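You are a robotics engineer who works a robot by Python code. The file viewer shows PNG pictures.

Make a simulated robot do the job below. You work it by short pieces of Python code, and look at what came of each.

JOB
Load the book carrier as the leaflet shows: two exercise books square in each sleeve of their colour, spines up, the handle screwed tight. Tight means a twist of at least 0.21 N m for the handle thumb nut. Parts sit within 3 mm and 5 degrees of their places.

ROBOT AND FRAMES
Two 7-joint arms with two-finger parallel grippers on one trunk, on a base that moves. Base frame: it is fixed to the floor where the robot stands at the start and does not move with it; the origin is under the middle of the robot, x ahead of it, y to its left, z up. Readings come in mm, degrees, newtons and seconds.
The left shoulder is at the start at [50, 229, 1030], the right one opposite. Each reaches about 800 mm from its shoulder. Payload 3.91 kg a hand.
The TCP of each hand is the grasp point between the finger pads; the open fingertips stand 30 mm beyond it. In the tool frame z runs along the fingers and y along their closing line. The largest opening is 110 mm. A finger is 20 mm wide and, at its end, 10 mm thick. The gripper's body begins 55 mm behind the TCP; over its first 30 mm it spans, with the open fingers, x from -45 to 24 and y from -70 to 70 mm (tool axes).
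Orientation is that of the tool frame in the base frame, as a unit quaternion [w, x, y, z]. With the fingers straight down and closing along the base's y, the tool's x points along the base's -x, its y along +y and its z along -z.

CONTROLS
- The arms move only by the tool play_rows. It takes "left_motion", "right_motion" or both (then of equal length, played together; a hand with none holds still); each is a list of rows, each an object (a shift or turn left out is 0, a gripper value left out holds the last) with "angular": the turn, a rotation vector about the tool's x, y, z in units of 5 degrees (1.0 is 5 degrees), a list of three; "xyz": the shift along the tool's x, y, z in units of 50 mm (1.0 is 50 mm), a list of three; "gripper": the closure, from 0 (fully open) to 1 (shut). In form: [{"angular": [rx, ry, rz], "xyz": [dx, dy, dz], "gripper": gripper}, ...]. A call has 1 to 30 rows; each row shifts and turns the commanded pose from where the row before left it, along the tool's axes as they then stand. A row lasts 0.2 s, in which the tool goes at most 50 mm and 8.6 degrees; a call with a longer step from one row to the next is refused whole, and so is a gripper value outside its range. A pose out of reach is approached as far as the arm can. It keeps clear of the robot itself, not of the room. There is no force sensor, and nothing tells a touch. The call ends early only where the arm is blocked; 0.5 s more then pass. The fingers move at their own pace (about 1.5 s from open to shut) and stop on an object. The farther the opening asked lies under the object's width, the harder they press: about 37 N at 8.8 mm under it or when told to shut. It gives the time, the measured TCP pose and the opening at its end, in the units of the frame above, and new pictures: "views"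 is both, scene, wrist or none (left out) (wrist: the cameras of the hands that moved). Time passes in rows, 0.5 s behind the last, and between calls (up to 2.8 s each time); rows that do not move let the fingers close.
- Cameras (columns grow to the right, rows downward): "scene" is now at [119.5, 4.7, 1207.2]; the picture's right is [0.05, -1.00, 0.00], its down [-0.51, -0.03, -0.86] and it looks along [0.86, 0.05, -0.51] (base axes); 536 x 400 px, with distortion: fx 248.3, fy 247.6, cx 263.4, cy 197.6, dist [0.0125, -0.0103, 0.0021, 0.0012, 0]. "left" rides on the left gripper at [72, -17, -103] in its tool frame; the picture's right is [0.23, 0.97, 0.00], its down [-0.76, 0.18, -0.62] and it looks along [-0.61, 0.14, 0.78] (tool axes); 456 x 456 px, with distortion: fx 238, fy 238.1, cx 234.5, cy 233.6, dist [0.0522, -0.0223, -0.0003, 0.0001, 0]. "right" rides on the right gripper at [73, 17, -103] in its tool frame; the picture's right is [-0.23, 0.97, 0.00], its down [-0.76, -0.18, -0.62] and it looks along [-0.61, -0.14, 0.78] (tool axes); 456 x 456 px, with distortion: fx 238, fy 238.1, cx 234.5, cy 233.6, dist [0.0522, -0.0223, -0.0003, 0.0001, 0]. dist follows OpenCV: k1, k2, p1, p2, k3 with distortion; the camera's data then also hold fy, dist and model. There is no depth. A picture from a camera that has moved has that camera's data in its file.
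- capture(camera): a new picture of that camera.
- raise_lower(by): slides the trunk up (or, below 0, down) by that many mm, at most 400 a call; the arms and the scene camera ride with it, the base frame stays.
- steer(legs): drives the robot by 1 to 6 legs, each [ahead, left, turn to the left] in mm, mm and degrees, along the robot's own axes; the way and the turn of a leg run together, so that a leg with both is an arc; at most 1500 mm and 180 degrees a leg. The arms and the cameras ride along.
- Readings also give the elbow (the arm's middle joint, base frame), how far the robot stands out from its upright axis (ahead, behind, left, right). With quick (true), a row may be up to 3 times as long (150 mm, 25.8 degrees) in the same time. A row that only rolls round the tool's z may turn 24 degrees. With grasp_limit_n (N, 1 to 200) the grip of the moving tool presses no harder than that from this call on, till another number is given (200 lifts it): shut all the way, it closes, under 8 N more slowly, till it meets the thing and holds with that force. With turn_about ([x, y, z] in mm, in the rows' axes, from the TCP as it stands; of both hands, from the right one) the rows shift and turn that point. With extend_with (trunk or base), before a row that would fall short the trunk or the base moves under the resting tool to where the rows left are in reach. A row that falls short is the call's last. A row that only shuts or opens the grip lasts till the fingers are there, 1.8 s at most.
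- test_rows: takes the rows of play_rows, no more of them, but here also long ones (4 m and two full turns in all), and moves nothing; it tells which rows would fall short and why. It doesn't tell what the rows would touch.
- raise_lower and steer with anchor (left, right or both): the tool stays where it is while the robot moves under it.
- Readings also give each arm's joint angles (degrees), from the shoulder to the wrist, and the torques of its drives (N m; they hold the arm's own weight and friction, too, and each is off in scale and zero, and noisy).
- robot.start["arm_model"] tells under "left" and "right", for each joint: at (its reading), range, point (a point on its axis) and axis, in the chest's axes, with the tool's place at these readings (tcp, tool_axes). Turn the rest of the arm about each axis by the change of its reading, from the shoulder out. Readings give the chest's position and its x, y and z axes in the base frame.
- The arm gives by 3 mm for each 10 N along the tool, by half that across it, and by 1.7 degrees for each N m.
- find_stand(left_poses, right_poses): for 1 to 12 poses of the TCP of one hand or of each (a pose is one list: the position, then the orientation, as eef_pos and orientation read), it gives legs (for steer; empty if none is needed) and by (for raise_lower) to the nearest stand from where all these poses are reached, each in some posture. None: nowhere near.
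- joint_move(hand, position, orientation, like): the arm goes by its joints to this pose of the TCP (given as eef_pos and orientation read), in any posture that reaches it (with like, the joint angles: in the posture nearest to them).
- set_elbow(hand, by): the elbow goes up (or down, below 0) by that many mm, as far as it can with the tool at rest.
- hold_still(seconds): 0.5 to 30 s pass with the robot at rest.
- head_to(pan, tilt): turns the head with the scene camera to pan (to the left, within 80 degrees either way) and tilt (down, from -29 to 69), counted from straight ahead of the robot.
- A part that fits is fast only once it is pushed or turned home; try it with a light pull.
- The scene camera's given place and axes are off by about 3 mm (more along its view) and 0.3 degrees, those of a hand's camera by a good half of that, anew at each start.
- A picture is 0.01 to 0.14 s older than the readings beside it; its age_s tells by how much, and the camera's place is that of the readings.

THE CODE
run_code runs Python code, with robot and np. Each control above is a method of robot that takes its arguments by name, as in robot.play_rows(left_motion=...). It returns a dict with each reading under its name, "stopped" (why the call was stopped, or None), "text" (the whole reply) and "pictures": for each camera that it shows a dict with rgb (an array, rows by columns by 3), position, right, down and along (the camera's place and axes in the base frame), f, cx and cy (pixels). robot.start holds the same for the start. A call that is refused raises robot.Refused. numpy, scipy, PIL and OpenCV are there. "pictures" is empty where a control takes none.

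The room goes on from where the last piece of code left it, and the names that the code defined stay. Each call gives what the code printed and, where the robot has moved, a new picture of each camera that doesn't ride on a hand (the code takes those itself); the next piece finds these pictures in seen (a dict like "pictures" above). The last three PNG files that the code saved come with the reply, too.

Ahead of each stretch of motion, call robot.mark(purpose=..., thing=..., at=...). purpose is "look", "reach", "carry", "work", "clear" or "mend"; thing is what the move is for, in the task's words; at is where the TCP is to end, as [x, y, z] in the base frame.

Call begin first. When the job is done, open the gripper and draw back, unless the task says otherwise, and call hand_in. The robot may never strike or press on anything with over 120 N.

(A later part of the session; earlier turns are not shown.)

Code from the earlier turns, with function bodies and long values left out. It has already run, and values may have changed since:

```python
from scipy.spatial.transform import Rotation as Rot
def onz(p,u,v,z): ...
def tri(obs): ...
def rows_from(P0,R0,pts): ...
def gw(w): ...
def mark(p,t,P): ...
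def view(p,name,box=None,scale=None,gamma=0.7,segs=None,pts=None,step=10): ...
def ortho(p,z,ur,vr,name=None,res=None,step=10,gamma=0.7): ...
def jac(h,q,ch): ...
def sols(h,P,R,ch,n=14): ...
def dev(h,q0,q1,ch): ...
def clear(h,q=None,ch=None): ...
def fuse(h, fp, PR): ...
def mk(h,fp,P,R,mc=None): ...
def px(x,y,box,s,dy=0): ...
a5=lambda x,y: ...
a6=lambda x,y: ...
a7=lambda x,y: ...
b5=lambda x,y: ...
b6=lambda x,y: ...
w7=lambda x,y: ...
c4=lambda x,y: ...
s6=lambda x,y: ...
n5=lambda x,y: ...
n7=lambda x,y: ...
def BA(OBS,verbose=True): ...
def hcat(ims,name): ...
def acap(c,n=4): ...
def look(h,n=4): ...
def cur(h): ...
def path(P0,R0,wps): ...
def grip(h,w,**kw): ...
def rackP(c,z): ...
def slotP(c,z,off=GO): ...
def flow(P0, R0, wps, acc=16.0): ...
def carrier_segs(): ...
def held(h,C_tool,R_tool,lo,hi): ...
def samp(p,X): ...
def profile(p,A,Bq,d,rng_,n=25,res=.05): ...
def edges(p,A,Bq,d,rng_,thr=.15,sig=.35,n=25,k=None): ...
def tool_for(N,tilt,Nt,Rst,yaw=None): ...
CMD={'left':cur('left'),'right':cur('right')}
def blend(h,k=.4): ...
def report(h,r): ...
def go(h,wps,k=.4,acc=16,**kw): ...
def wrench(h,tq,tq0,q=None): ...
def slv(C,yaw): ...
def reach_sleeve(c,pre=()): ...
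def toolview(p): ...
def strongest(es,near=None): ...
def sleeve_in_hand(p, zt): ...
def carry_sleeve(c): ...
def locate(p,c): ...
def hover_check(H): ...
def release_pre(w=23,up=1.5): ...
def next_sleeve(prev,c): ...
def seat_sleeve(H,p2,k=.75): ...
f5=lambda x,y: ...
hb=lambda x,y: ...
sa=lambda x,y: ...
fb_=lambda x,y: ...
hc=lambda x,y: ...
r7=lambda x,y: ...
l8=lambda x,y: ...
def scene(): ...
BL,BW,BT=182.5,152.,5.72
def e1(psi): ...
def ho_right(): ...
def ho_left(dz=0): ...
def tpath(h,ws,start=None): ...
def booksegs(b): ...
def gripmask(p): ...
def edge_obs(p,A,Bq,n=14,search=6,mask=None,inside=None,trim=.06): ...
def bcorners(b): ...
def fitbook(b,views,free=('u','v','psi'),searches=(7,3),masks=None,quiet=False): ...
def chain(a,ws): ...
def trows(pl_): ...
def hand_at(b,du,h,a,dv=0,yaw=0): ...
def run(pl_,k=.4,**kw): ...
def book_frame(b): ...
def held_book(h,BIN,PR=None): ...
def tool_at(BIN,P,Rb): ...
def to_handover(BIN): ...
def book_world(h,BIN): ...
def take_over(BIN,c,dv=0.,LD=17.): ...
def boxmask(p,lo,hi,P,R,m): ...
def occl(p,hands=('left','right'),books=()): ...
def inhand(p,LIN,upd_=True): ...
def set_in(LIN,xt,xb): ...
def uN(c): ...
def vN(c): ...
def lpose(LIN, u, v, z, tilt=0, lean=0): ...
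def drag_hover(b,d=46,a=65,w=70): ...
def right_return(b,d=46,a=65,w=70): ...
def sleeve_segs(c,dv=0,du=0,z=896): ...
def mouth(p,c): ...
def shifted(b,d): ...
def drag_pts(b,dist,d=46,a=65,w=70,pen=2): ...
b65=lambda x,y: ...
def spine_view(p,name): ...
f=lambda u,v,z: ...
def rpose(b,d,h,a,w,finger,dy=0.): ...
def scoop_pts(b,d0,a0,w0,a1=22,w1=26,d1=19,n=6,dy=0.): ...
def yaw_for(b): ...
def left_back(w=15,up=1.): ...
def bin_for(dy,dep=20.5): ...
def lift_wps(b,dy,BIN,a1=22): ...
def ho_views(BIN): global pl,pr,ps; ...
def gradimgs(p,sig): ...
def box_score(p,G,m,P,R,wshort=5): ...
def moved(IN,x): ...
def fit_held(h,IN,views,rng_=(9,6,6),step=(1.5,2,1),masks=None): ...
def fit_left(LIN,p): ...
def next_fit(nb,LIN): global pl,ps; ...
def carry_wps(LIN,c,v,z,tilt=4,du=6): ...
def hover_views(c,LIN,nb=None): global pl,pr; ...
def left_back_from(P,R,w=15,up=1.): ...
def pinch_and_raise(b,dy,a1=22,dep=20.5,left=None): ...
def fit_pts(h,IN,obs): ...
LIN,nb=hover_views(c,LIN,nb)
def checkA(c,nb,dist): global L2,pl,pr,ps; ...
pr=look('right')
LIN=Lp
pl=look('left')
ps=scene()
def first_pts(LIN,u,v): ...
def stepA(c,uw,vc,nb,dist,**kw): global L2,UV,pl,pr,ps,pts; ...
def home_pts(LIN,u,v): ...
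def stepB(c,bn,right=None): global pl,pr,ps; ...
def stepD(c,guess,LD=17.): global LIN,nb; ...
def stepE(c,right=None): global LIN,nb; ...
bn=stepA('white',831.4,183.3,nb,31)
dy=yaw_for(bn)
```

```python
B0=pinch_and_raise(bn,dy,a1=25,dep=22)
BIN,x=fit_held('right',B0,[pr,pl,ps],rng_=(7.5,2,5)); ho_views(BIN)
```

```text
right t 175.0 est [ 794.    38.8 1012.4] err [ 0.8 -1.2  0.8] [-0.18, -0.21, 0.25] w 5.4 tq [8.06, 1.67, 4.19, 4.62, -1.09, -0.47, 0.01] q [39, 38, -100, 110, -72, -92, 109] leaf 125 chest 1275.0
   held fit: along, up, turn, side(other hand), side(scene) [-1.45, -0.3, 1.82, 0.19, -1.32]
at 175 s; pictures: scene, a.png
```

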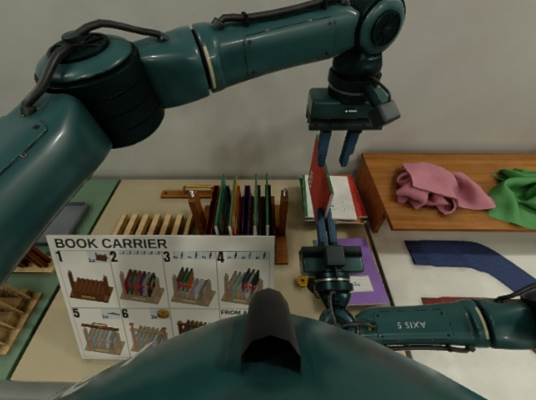

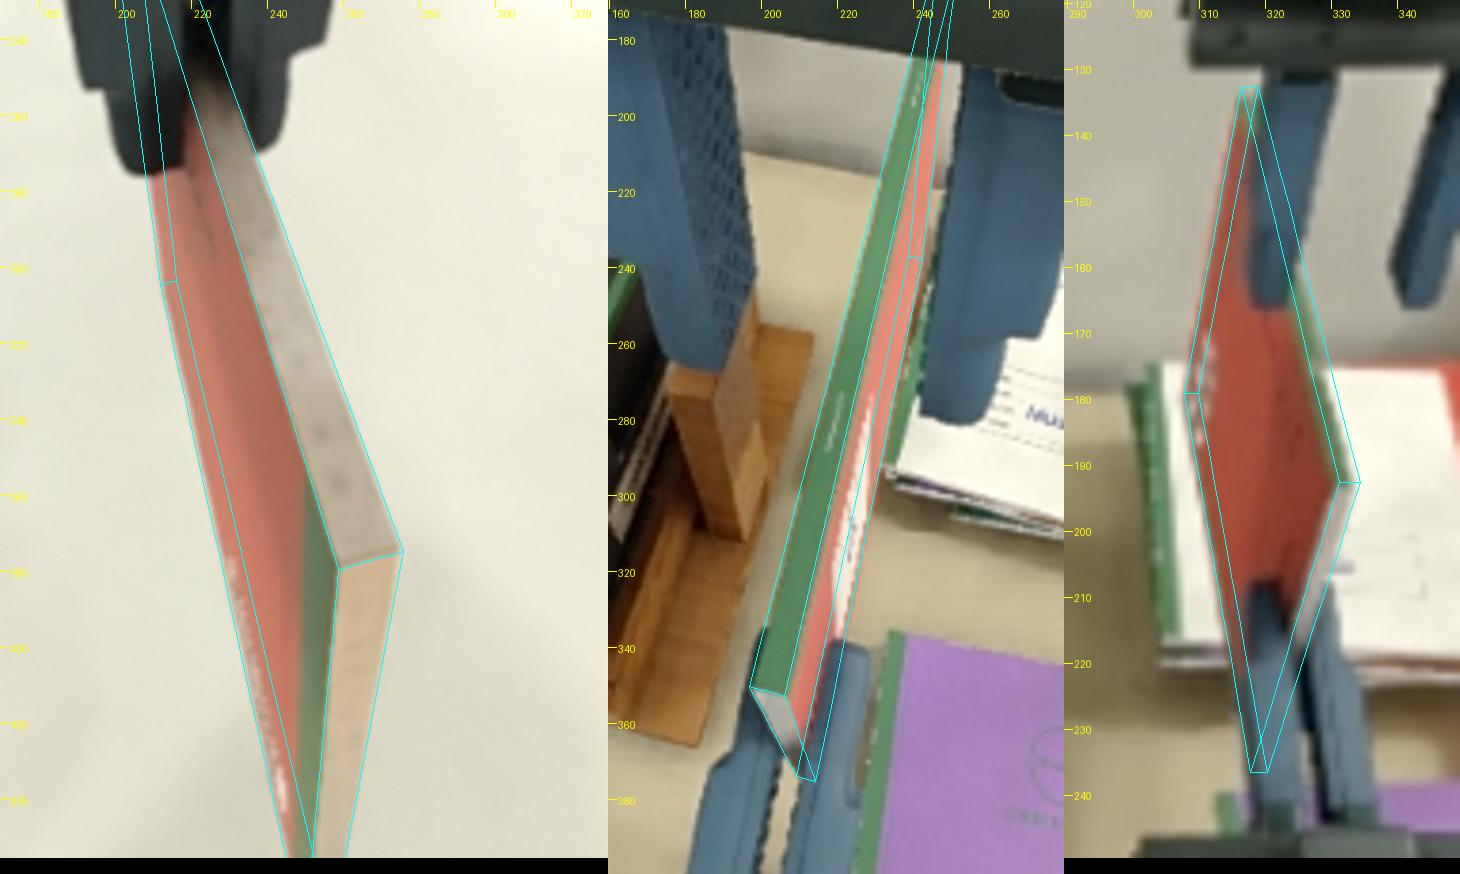

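```python
stepD('red',dict(u=784.6,v=-54,psi=1.0,z=813.0,c='purple'))
```

```text
left t 176.2 est [ 837.1   40.5 1111.8] err [-1.   0.9  0.9] [-0.1, 0.07, 0.26] w 29.8 tq [12.31, -0.76, 6.44, -1.48, -0.09, 0.04, -0.17] q [95, -9, -91, 65, 93, -90, 75] leaf 255 chest 1274.5
left grip 4.9 t 177.4 None
right grip 30.3 t 178.2 None
book in left hand [40.9 -0.8 90.2] turn -0.06
book {'u': 791.25, 'v': -55.4, 'psi': 2.85, 'z': 813.0, 'c': 'purple'} edges [(10, -0.03), (11, -0.03), (0, 0.0), (0, 0.0)] mad 0.13
   book corners in hand: model 40.9 top [(41.23, 90), (43.33, -30)] bottom [(34.88, 7), (37.48, 9), (41.03, 4), (47.08, 2)]
   top 41.23 bottom 41.06 expected 41.06
at 178 s; pictures: scene, a.png
```

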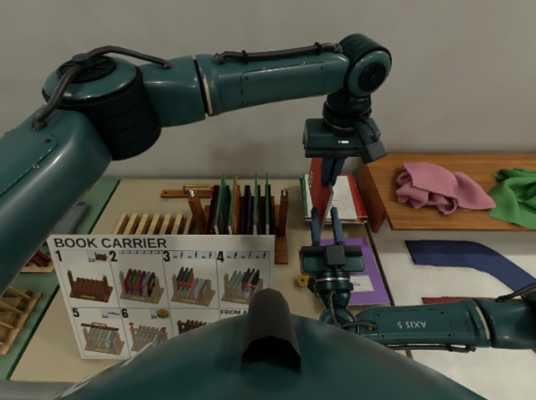

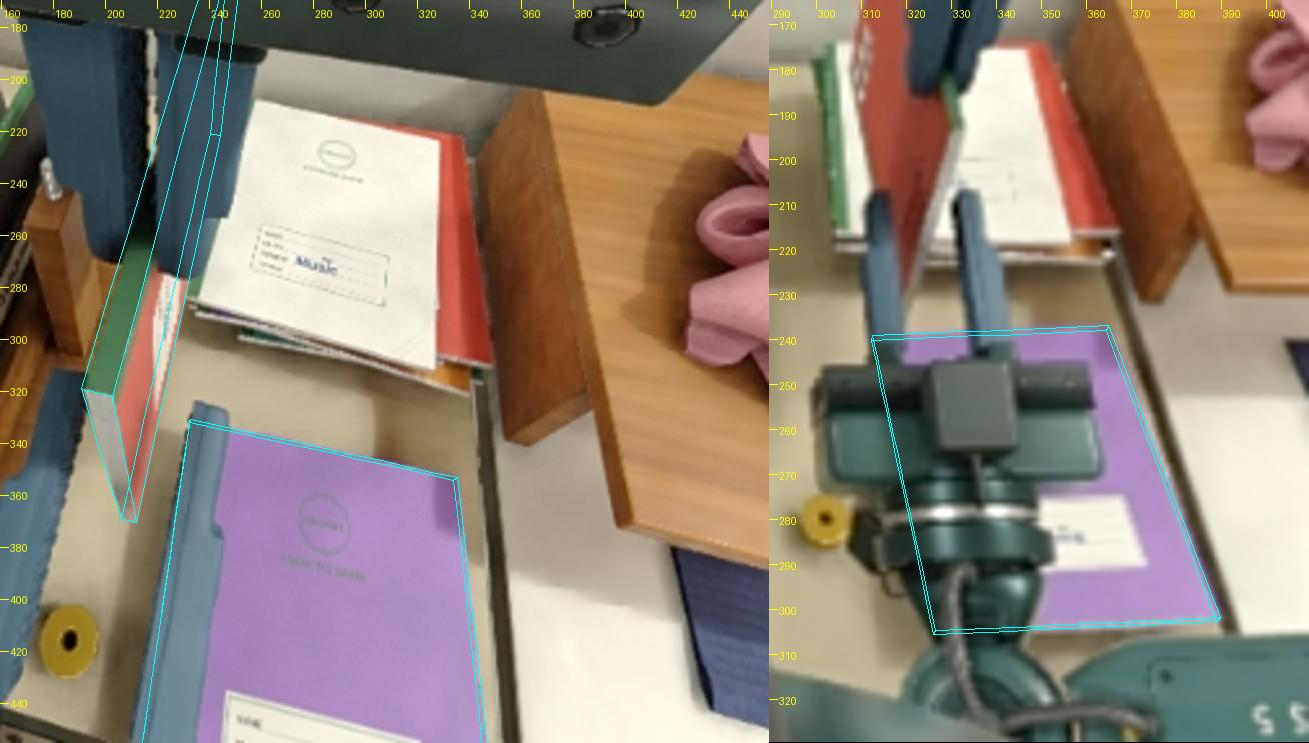

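```python
stepE('red',right_return(nb,46,68,68))
```

```text
left t 183.1 est [ 863.6  305.6 1074.7] err [ 0.4 -1.2 -0.2] [0.08, -0.04, 0.01] w 4.9 tq [12.31, -0.91, 7.67, -0.77, -0.2, 0.1, -0.15] q [90, 36, -92, 98, 86, -86, 62] leaf 227 chest 1276.0
right t 183.1 est [702.7 -59.9 841.5] err [-0.6 -0.1  1.4] [-0.16, 0.04, -0.05] w 68.1 tq [7.99, 2.3, 3.71, 2.56, -0.24, -0.16, 0.02] q [68, 54, -125, 122, 18, -58, 8] leaf 220 chest 1276.0
   book corners in hand: model 41.1 top [(41.15, 146), (44.2, -39)] bottom [(35.05, 15), (41.35, -81), (47.35, 29)]
   top 41.15 bottom 41.1 expected 40.98
   mouth (model v 306.0 u 829.1): across [(295.87, 9), (298.47, 14), (300.72, -20), (313.82, 24)] right rim [(298.62, 8), (301.07, -8), (303.32, 35)] near wall [(830.49, -37)]
book {'u': 790.83, 'v': -53.25, 'psi': 2.82, 'z': 814.33, 'c': 'purple'} edges [(14, -0.02), (14, -0.04), (1, 0.46), (11, -0.14)] mad 0.14
   near bottom corner [835.6 305.6 905.8]
at 183 s; pictures: scene, a.png
```

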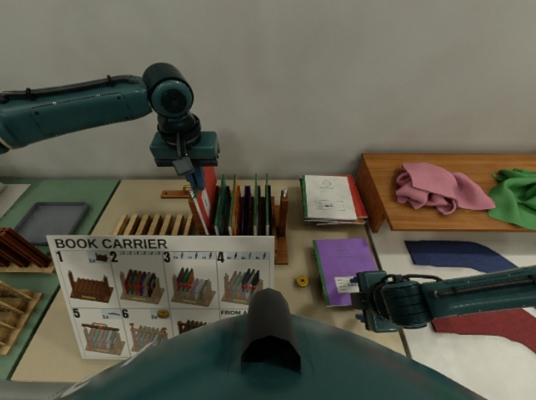

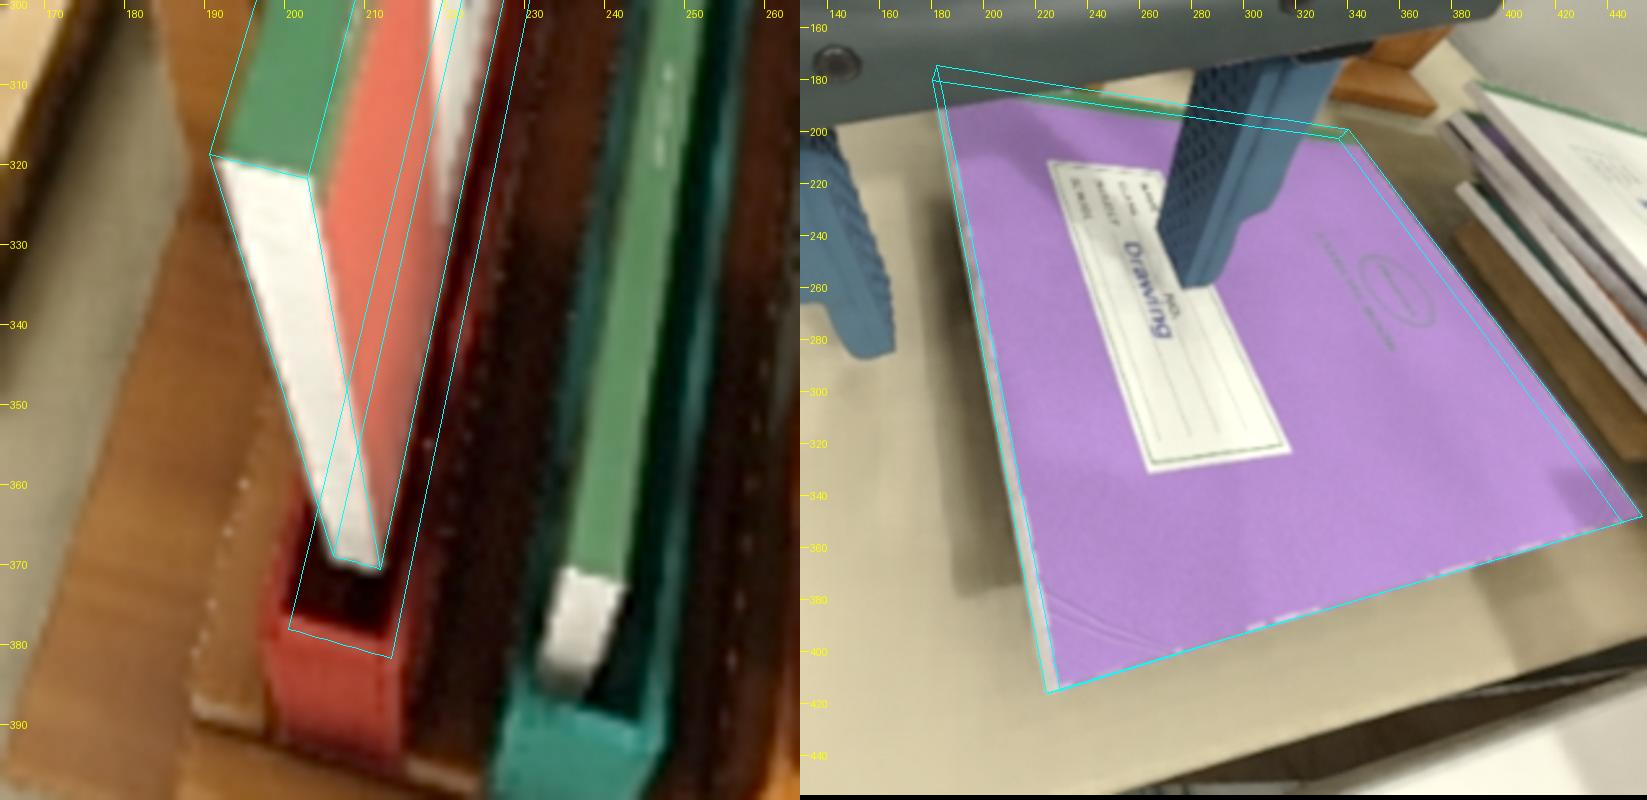

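```python
nb['z']=813.7
bn=stepA('red',830.8,307.3,nb,20,a=68,w=68)
```

```text
left t 185.0 est [ 869.2  309.4 1042. ] err [-0.2  1.3 -0.4] [-0.2, 0.03, 0.09] w 5.1 tq [12.34, -0.74, 7.32, -0.32, -0.14, 0.16, -0.19] q [87, 35, -94, 92, 88, -84, 58] leaf 207 chest 1275.0
right t 185.0 est [686.6 -56.7 829.5] err [3.7 1.9 2.7] [0.52, -1.15, -0.01] w 68.8 tq [3.78, 2.54, 0.02, 2.41, 1.15, 0.17, 0.04] q [64, 54, -124, 122, 12, -59, 11] leaf 222 chest 1275.0
   book corners in hand: model 41.1 top [(41.17, 167), (44.22, -41)] bottom [(35.02, 14), (38.37, -46), (47.12, -26)]
   top 41.17 bottom 41.12 expected 41.12
book {'u': 772.28, 'v': -53.23, 'psi': 2.64, 'z': 813.7, 'c': 'purple'} edges [(12, 0.0), (13, -2.02), (1, -0.0), (11, -0.13)] mad 1.22
at 185 s; pictures: scene, a.png
```

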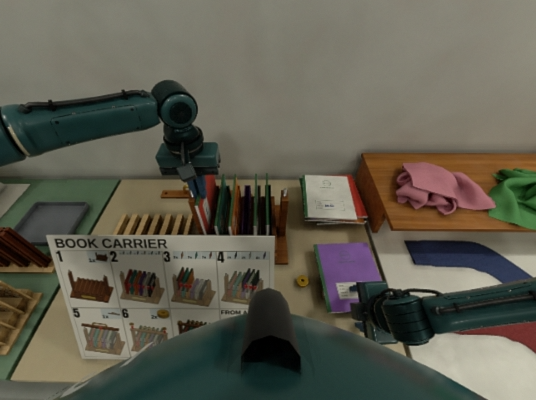

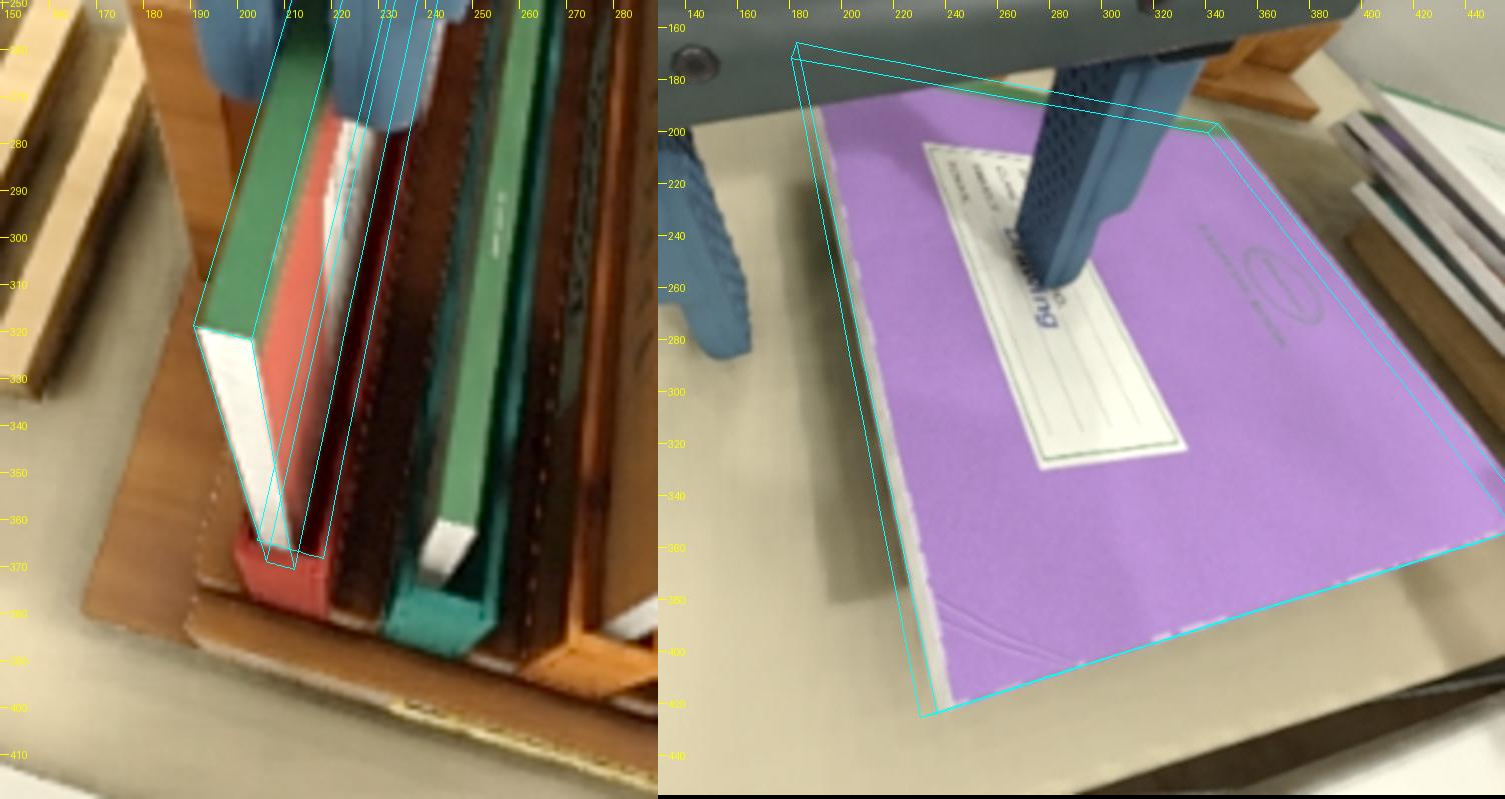

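```python
bn=fitbook(shifted(bn,-3.2),[pr],searches=(2,2))
dy=yaw_for(bn); print(dy)
stepB('red',bn,scoop_pts(bn,46,68,68,a1=28,d1=17,dy=dy))
```

```text
book {'u': 775.44, 'v': -53.08, 'psi': 2.61, 'z': 813.7, 'c': 'purple'} edges [(12, 0.01), (13, -0.49), (1, 0.0), (11, -0.31)] mad 0.31
0.0
left t 188.9 est [ 841.4   40.7 1157.1] err [-0.6  0.4  0.1] [-0.16, -0.09, -0.13] w 29.8 tq [12.24, 0.87, 5.74, -1.26, -0.01, 0.09, -0.12] q [98, -10, -87, 60, 96, -95, 71] leaf 273 chest 1274.0
right t 188.9 est [681.5 -56.9 820.6] err [ 0.6  0.5 -0.4] [0.38, 0.17, -0.02] w 26.0 tq [4.86, 3.62, 2.2, 3.43, -0.72, -0.49, 0.07] q [41, 49, -124, 112, -46, -81, 37] leaf 245 chest 1274.0
at 189 s; pictures: scene, a.png
```

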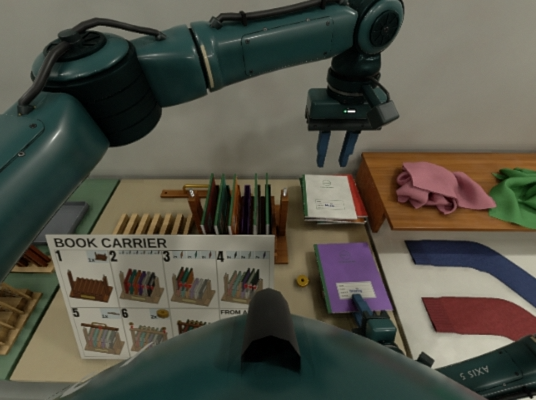

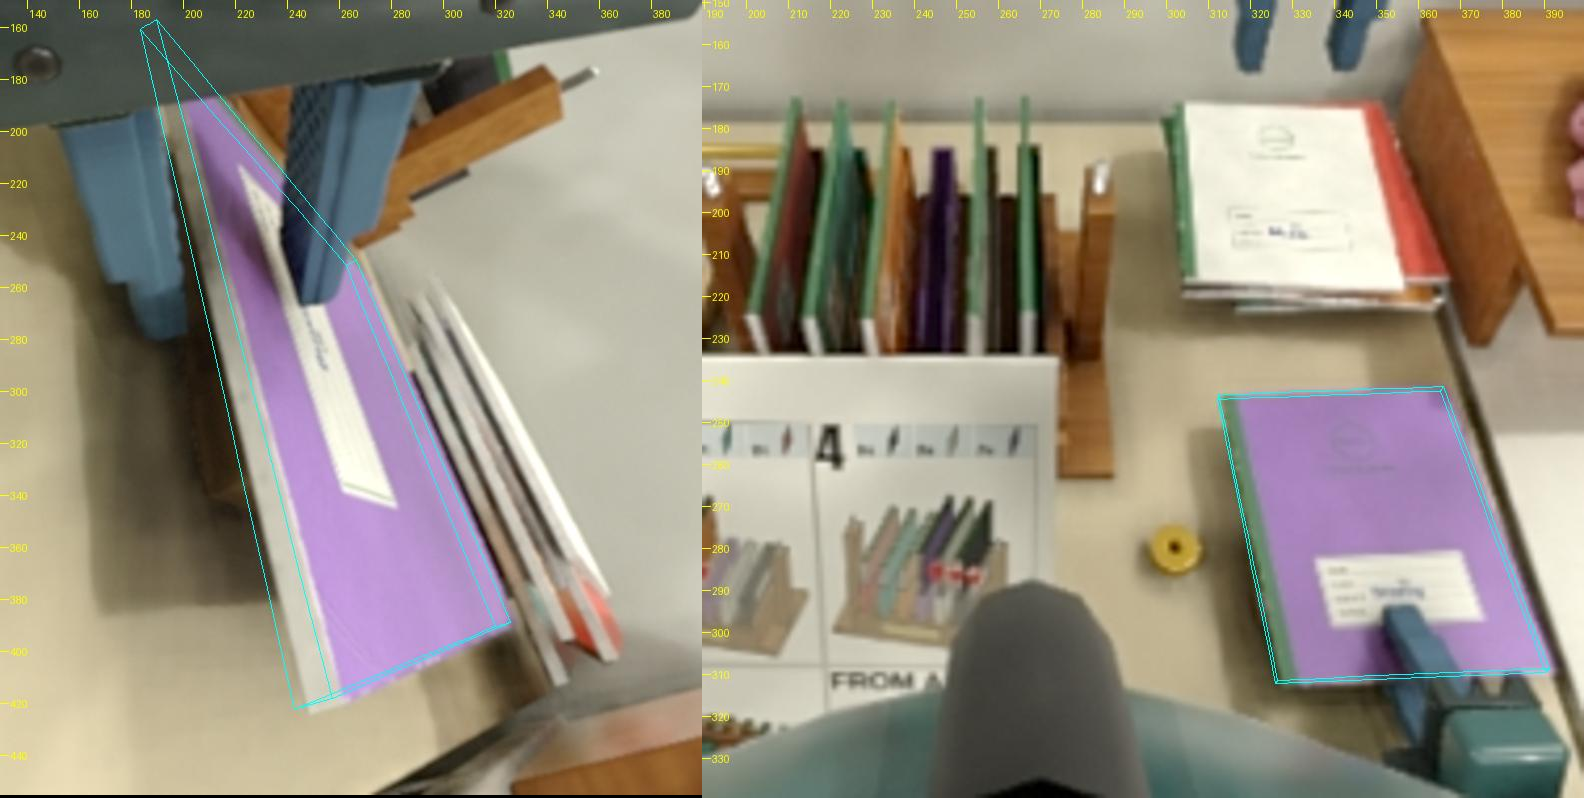

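```python
B0=pinch_and_raise(bn,dy,a1=28,dep=22)
BIN,x=fit_held('right',B0,[pr,pl,ps],rng_=(7.5,2,5)); ho_views(BIN)
view(ps,'b.png',(280,160,420,330),6)
```

```text
right t 193.4 est [ 791.7   39.5 1018.6] err [-0.3 -0.4 -1.4] [0.15, -0.12, -0.18] w 4.8 tq [7.79, 1.52, 3.97, 4.19, -1.3, -0.28, 0.03] q [40, 41, -96, 122, -54, -89, 100] leaf 147 chest 1276.2
   held fit: along, up, turn, side(other hand), side(scene) [-0.77, -1.77, 0.67, 0.25, -0.79]
at 193 s; pictures: scene, a.png, b.png
```

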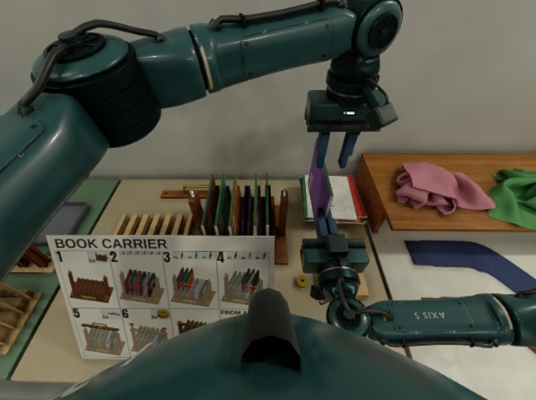

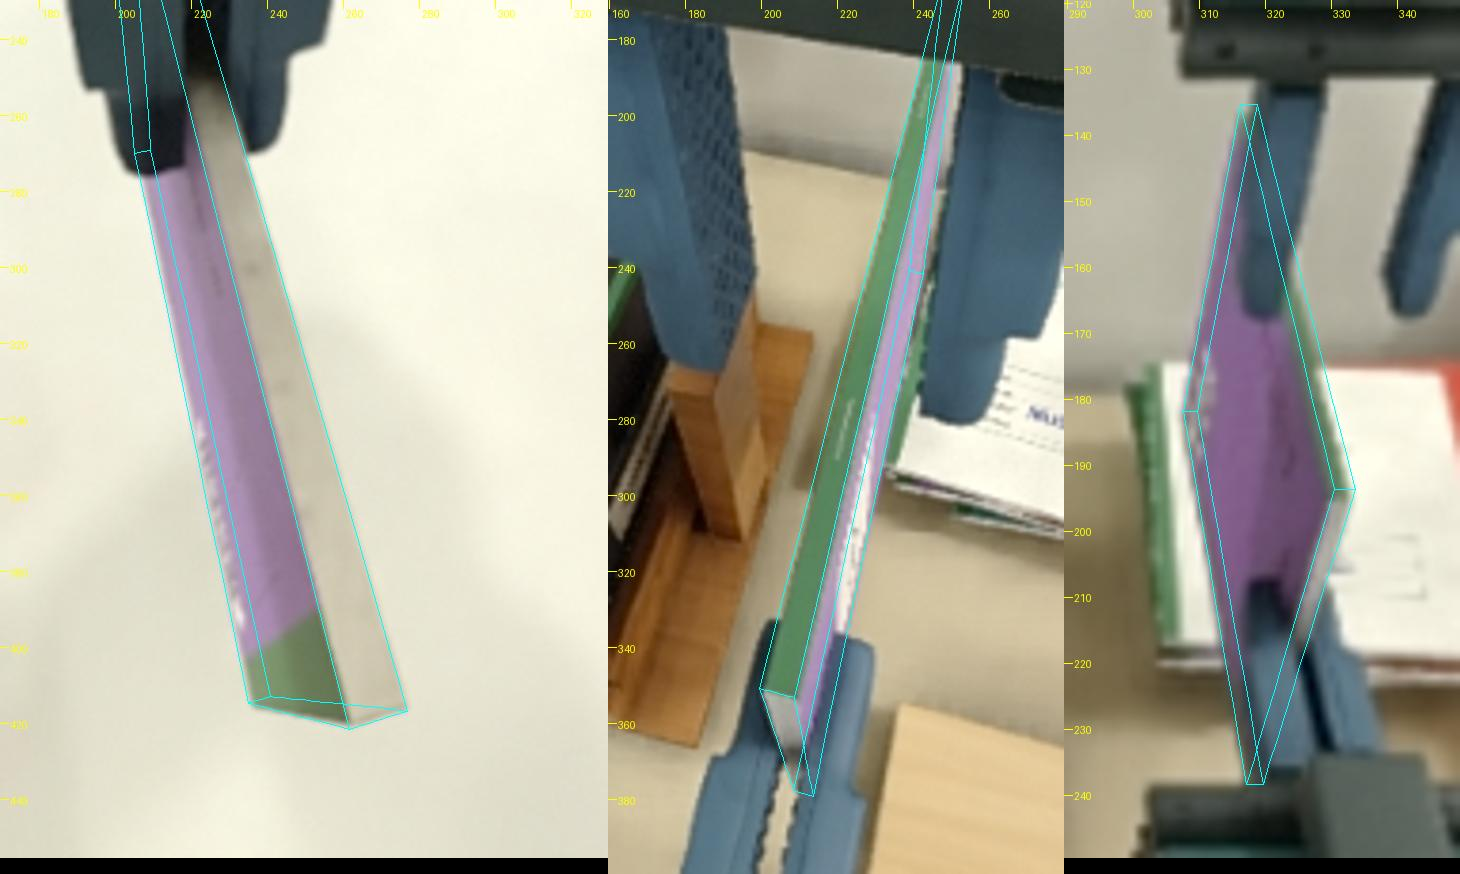

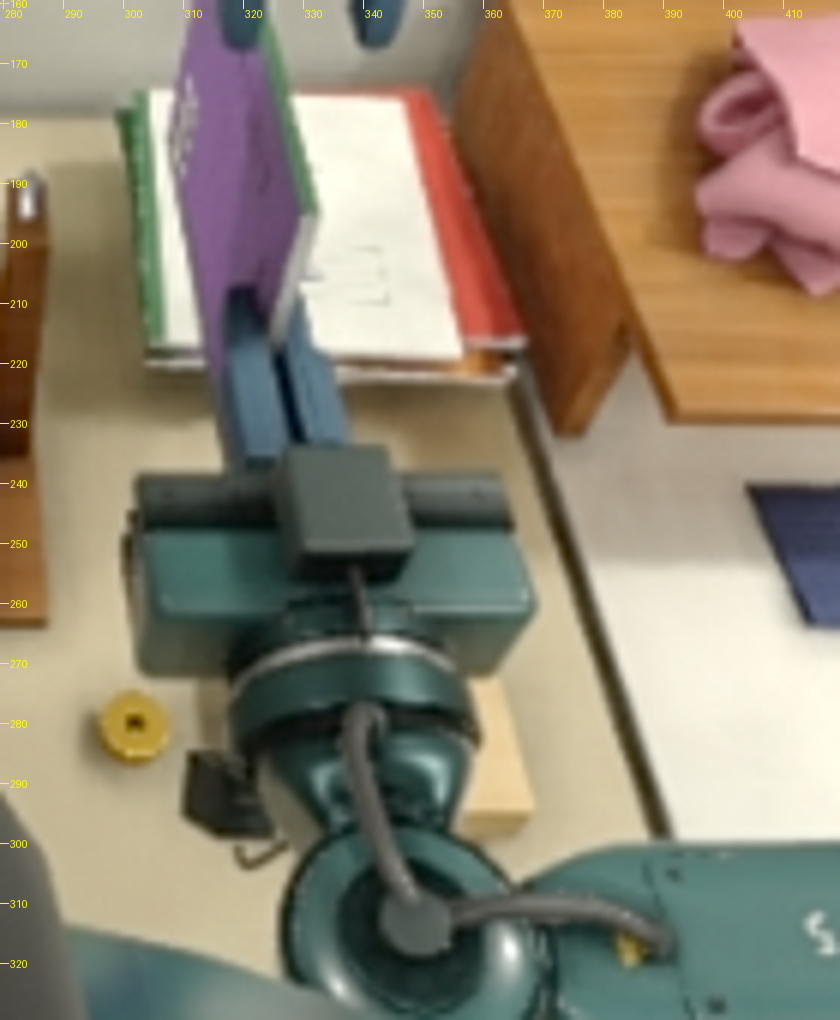

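```python
stepD('purple',dict(u=1026,v=-36,psi=-3,z=841.6,c='white'))
ortho(pl,807.2,(700,1130),(-190,90),name='b.png',res=2.6)
```

```text
left t 194.6 est [ 838.9   40.2 1106. ] err [-0.8  0.7 -0.5] [-0.33, 0.23, 0.1] w 29.8 tq [12.36, -1.05, 6.48, -1.17, -0.02, 0.03, -0.14] q [93, -9, -90, 63, 92, -90, 73] leaf 247 chest 1276.2
left grip 5.2 t 195.8 None
right grip 29.6 t 196.6 None
book in left hand [40.9 -0.3 89. ] turn -0.24
book {'u': 1025.48, 'v': -37.21, 'psi': -3.49, 'z': 841.6, 'c': 'white'} edges [(26, 0.04), (12, -0.29), (0, 0.0), (16, -0.26)] mad 0.22
   book corners in hand: model 40.9 top [(42.3, 98), (43.95, -30)] bottom [(34.85, 7), (41.6, 26)]
   top 42.3 bottom 41.68 expected 41.68
at 197 s; pictures: scene, a.png, b.png
```

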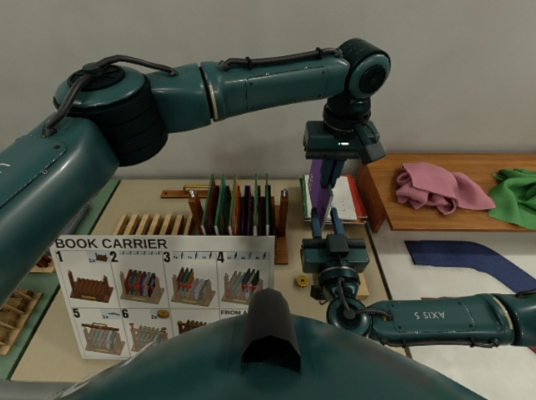

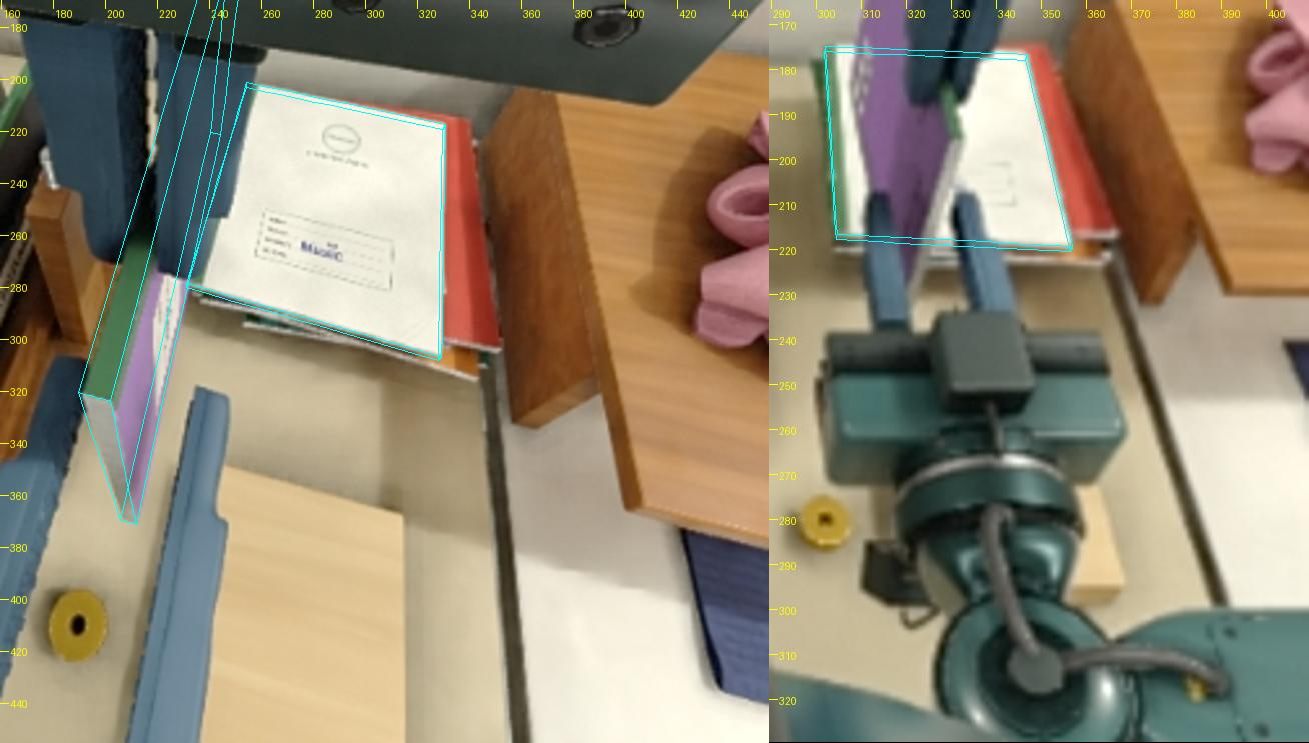

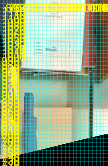

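```python
print('riser far',onz(pl,243,349,807.2),onz(pl,314,368,807.2),'riser near right',onz(ps,367.5,294.5,807.2))
print('shelf corner',tri([(pl,400,365),(ps,391,229)]))
print('side foot',tri([(pl,357,433),(ps,372.5,232)]) if 0 else tri([(pl,357,333),(ps,372.5,232)]))
print('shelf back',tri([(pl,373,204),(ps,362,153)]))
dp=right_return(nb)
print(len(dp), robot.test_rows(right_motion=rows_from(*CMD['right'],dp))['text'])
print(drag_hover(nb), CMD['right'])
for p in dp: print(p[0])
```

```text
riser far [850.5   7.1 807.2] [851.3 -94.  807.2] riser near right [723.8 -90.7 807.2]
shelf corner (array([ 859. , -161.5,  893.5]), [0.8, 0.8])
side foot (array([ 920.9, -166.3,  789. ]), [0.2, 0.2])
shelf back (array([ 714.3,   51.1, 1250.6]), [1.4, 1.4])
20 every row is in reach
(array([936. , -31.8, 866. ]), array([[-0.1, -0.9,  0.4],
       [-1. ,  0.1, -0. ],
       [-0. , -0.4, -0.9]])) (array([ 791.9,   39.8, 1019.5]), array([[ 0., -0.,  1.],
       [ 0.,  1.,  0.],
       [-1.,  0.,  0.]]))
[ 783.9   39.7 1019.4]
[ 777.9   39.7 1019.4]
[ 780.3   38.6 1017.8]
[ 786.6   35.7 1013.5]
[ 796.7   31.2 1006.5]
[808.3  26.  998.6]
[819.8  20.7 990.7]
[831.4  15.5 982.8]
[842.9  10.3 974.8]
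[854.5   5.1 966.9]
[866.   -0.1 959. ]
[877.6  -5.4 951.1]
[889.1 -10.6 943.1]
[900.7 -15.8 935.2]
[912.2 -21.  927.3]
[923.8 -26.2 919.4]
[932.9 -30.4 911.4]
[935.8 -31.7 896.3]
[936.  -31.8 875.3]
[936.  -31.8 866. ]
at 197 s; pictures: scene
```

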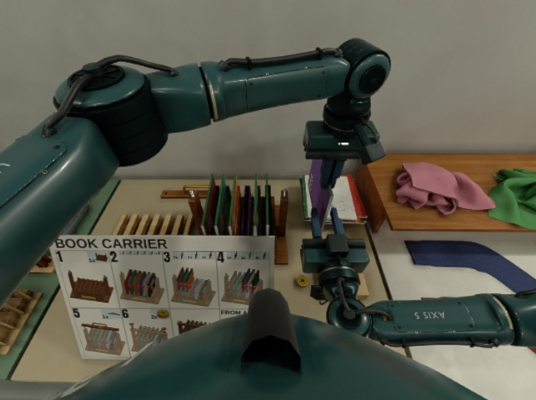

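```python
def hand_pts(P,R,w):
    L=[]
    for s in (-1,1):
        for x in (-10,10):
            L+=[[x,s*(w/2+t),z] for z,t in ((30,0),(30,10),(15,10),(2,10),(2,14.5),(-15,14.5),(-35,14.5),(-55,14.5))]
        for x in (-24,24):
            L+=[[x,s*y,z] for y in (62,45,25) for z in (-55,-70,-90,-120)]
    return np.array(L)@R.T+P
def boxdist(X,lo,hi): return np.linalg.norm(np.maximum(np.maximum(np.array(lo)-X,X-np.array(hi)),0),axis=1).min()
def gap(pts,w0):
    w=w0; d=[]
    for P,R,g in pts:
        if g is not None: w=110*(1-g)
        X=hand_pts(P,R,w); d.append((boxdist(X,(723,-95,700),(852,8,807.2)),X[:,2].min()-775.5))
    return np.round(np.min(d,0),1)
def right_return(b,d=46,a=65,w=70):
    P,R=CMD['right']; hv=drag_hover(b,d,a,w); P1=P-R@[0,0,14]
    wps=[(hv[0]+[0,0,45],hv[1],dict(b=25,g=gw(w))),(*hv,dict(v=24))]
    if b['u']>900:
        Rm=R@Rot.from_rotvec(.4*Rot.from_matrix(R.T@hv[1]).as_rotvec()).as_matrix(); wps=[(np.array([P1[0]+22,-5,985]),Rm,dict(b=60,w=8.4))]+wps; wps[1][2]['w']=8.4
    return [(P-R@[0,0,8],R,None),(P1,R,None)]+flow(P1,R,wps)
for z,a1 in zip((841.6,835.9,830.1,824.4,818.7,813),(25,28,32,36,41,46)):
    b=dict(nb,z=z); b=shifted(b,30)
    print(z,a1,gap(scoop_pts(b,46,65,70,a1=a1,d1=17),70),gap(scoop_pts(b,46,68,68,a1=a1,d1=17),68))
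stepE('purple')
```

```text
841.6 25 [ 8.8 35. ] [ 8.8 38.7]
835.9 28 [ 7.1 29.2] [ 7.1 32.7]
830.1 32 [ 6.5 23.2] [ 6.5 26.2]
824.4 36 [ 5.9 17.3] [ 5.9 19.2]
818.7 41 [ 6.3 11.3] [ 6.3 11.7]
813 46 [6.1 3.7] [6.1 3.7]
left t 200.9 est [ 866.7  213.8 1075.4] err [ 1.6 -0.   1.8] [0.21, 0.07, -0.35] w 5.2 tq [13.22, -0.58, 7.41, -1.15, -0.19, 0.11, -0.16] q [91, 21, -93, 89, 87, -86, 68] leaf 230 chest 1273.5
right t 200.9 est [936.5 -32.  866.2] err [ 0.5 -0.2  0.2] [-0.23, 0.09, 0.15] w 70.0 tq [14.38, 1.18, 4.97, 0.02, -0.35, 0.04, 0.06] q [81, 30, -123, 80, 57, -43, -12] leaf 209 chest 1273.5
   book corners in hand: model 42.0 top [(42.29, 143), (45.89, -39)] bottom [(41.74, -91)]
   top 42.29 bottom 41.49 expected 41.67
   mouth (model v 213.2 u 829.8): across [(202.72, 10), (204.67, 13), (206.77, -23), (219.97, 19), (221.92, -17)] right rim [(202.37, 10), (204.82, 7), (206.87, -14), (210.72, 11)] near wall [(827.67, 22), (830.07, -70)]
book {'u': 1027.28, 'v': -36.31, 'psi': -3.63, 'z': 842.55, 'c': 'white'} edges [(14, -0.02), (14, 0.01), (0, 0.0), (11, 0.0)] mad 0.08
   near bottom corner [837.4 214.4 907.8]
at 201 s; pictures: scene, a.png
```

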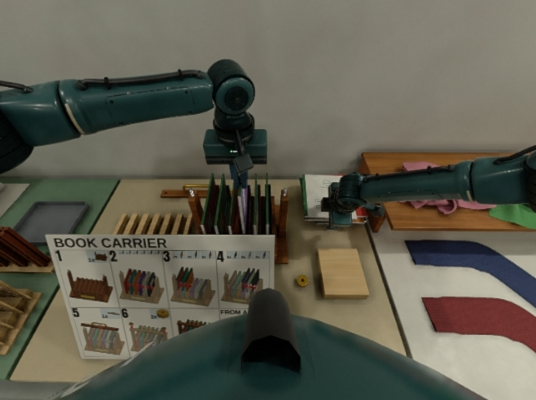

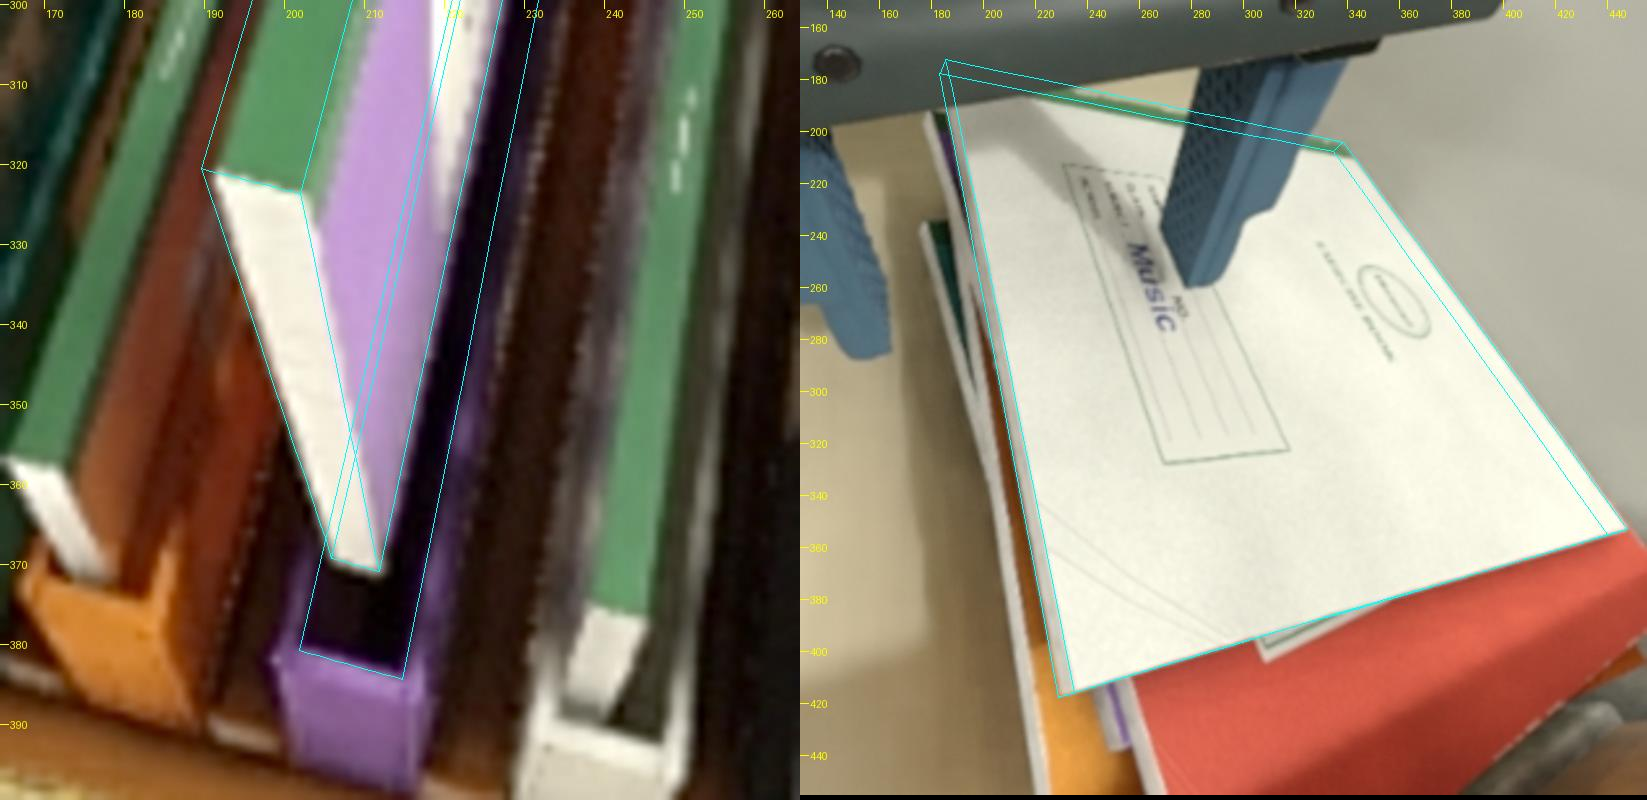

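```python
view(pr,'a.png',(165,180,285,456),4.2)
for nm,z,qs in (('orange',824.4,[(226,456),(203,325)]),('teal',813,[(180,237),(203,335)]),('purple',830.1,[(181,195),(252,435)]),('red',835.9,[(272,456),(257,412)])):
    print(nm,[onz(pr,*q,z) for q in qs])
print(np.array([nb['u'],nb['v'],0])-e1(nb['psi'])*BL/2)
```

```text
orange [array([ 932.2, -118.2,  824.4]), array([935. , -65.7, 824.4])]
teal [array([937.9,   3.5, 813. ]), array([939. , -68.1, 813. ])]
purple [array([938.6,  32.1, 830.1]), array([ 943.6, -115. ,  830.1])]
red [array([ 946.7, -122.8,  835.9]), array([ 945.7, -108.3,  835.9])]
[936.2 -30.5   0. ]
at 201 s; pictures: a.png
```

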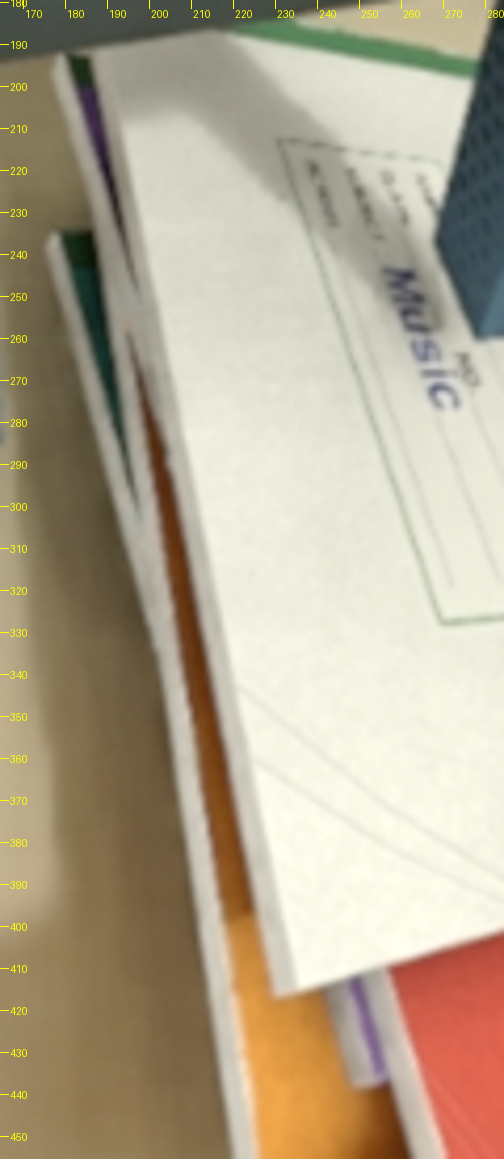

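```python
nb['z']=842.2
bn=stepA('purple',830.1,213.4,nb,29)
```

```text
left t 202.7 est [ 868.8  215.5 1040. ] err [-1.1  1.3 -0.9] [-0.36, -0.17, 0.25] w 5.2 tq [12.66, -1.82, 7.61, -0.4, 0.35, -0.15, -0.18] q [87, 20, -93, 84, 87, -85, 65] leaf 205 chest 1273.5
right t 202.7 est [910.4 -27.6 853.9] err [1.6 1.2 1.3] [0.29, -0.6, -0.08] w 70.4 tq [11.61, 1.23, 3.56, 0.54, 0.25, -0.18, 0.05] q [80, 32, -122, 86, 49, -44, -4] leaf 192 chest 1273.5
   book corners in hand: model 41.9 top [(42.29, 147), (45.19, -38)] bottom [(35.84, 19), (38.34, -48), (46.99, -30)]
   top 42.29 bottom 41.49 expected 41.49
book {'u': 999.83, 'v': -32.12, 'psi': -3.47, 'z': 842.2, 'c': 'white'} edges [(13, -0.02), (13, 1.18), (1, 1.57), (10, 0.03)] mad 0.14
at 203 s; pictures: scene, a.png
```

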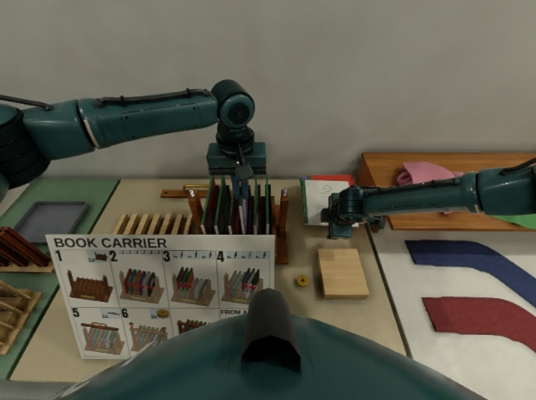

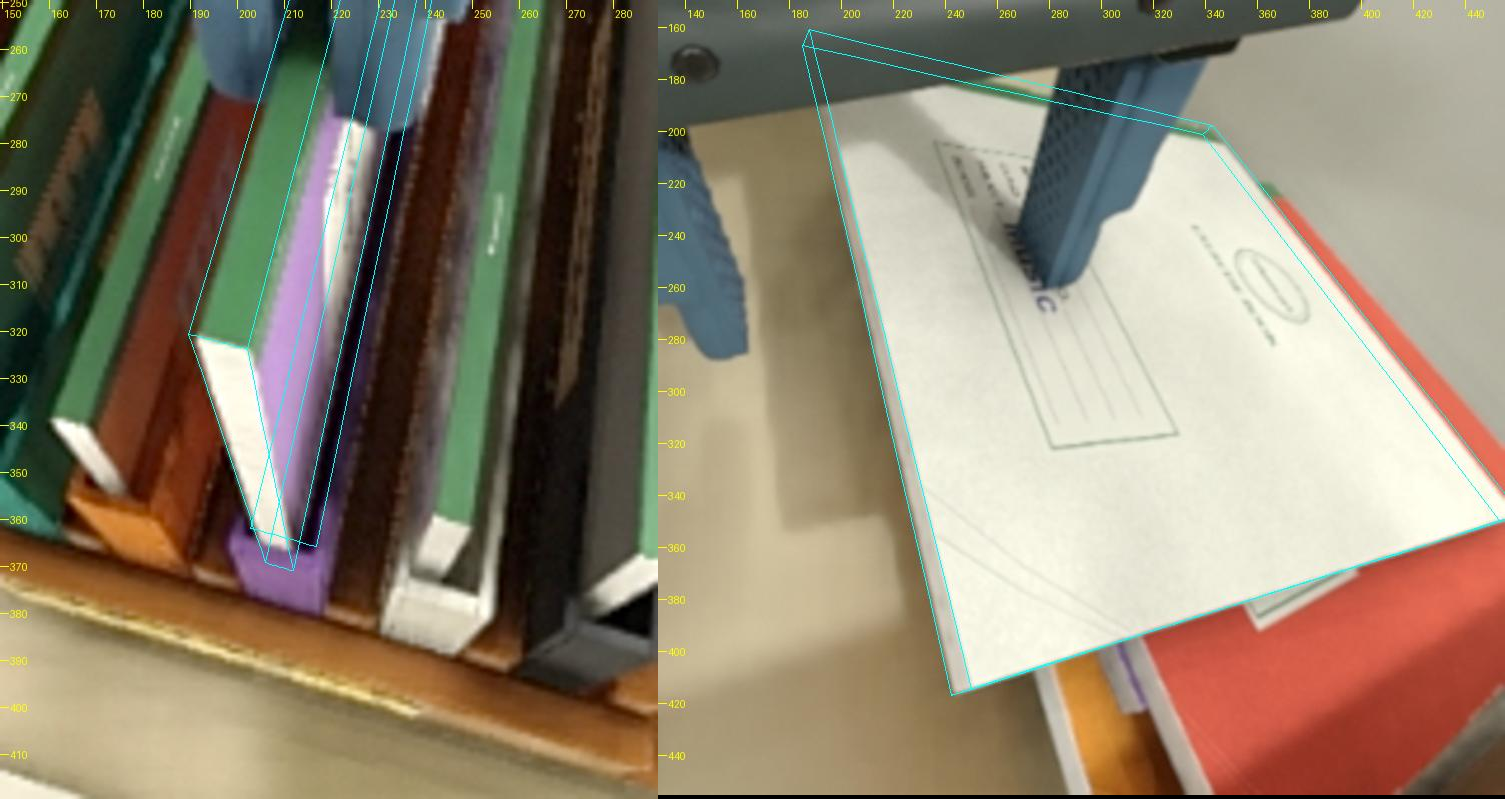

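```python
dy=yaw_for(bn); print(dy)
sp=scoop_pts(bn,46,65,70,a1=25,d1=17,dy=dy); print(gap(sp,70))
stepB('purple',bn,sp)
```

```text
0.0
[ 9.4 35.6]
left t 206.2 est [ 841.    41.9 1157.5] err [-1.   1.6  0.5] [-0.15, -0.18, 0.19] w 29.7 tq [12.08, 0.56, 6.23, -1.18, -0.1, 0.1, -0.1] q [98, -10, -86, 60, 95, -96, 72] leaf 270 chest 1273.9
right t 206.2 est [903.5 -25.8 850. ] err [-0.6  0.5  0.4] [0.3, -0.09, -0.31] w 26.1 tq [11.35, 1.36, 4.5, 1.62, -0.62, -0.55, 0.01] q [61, 33, -119, 89, -19, -66, 37] leaf 166 chest 1273.9
at 206 s; pictures: scene, a.png
```

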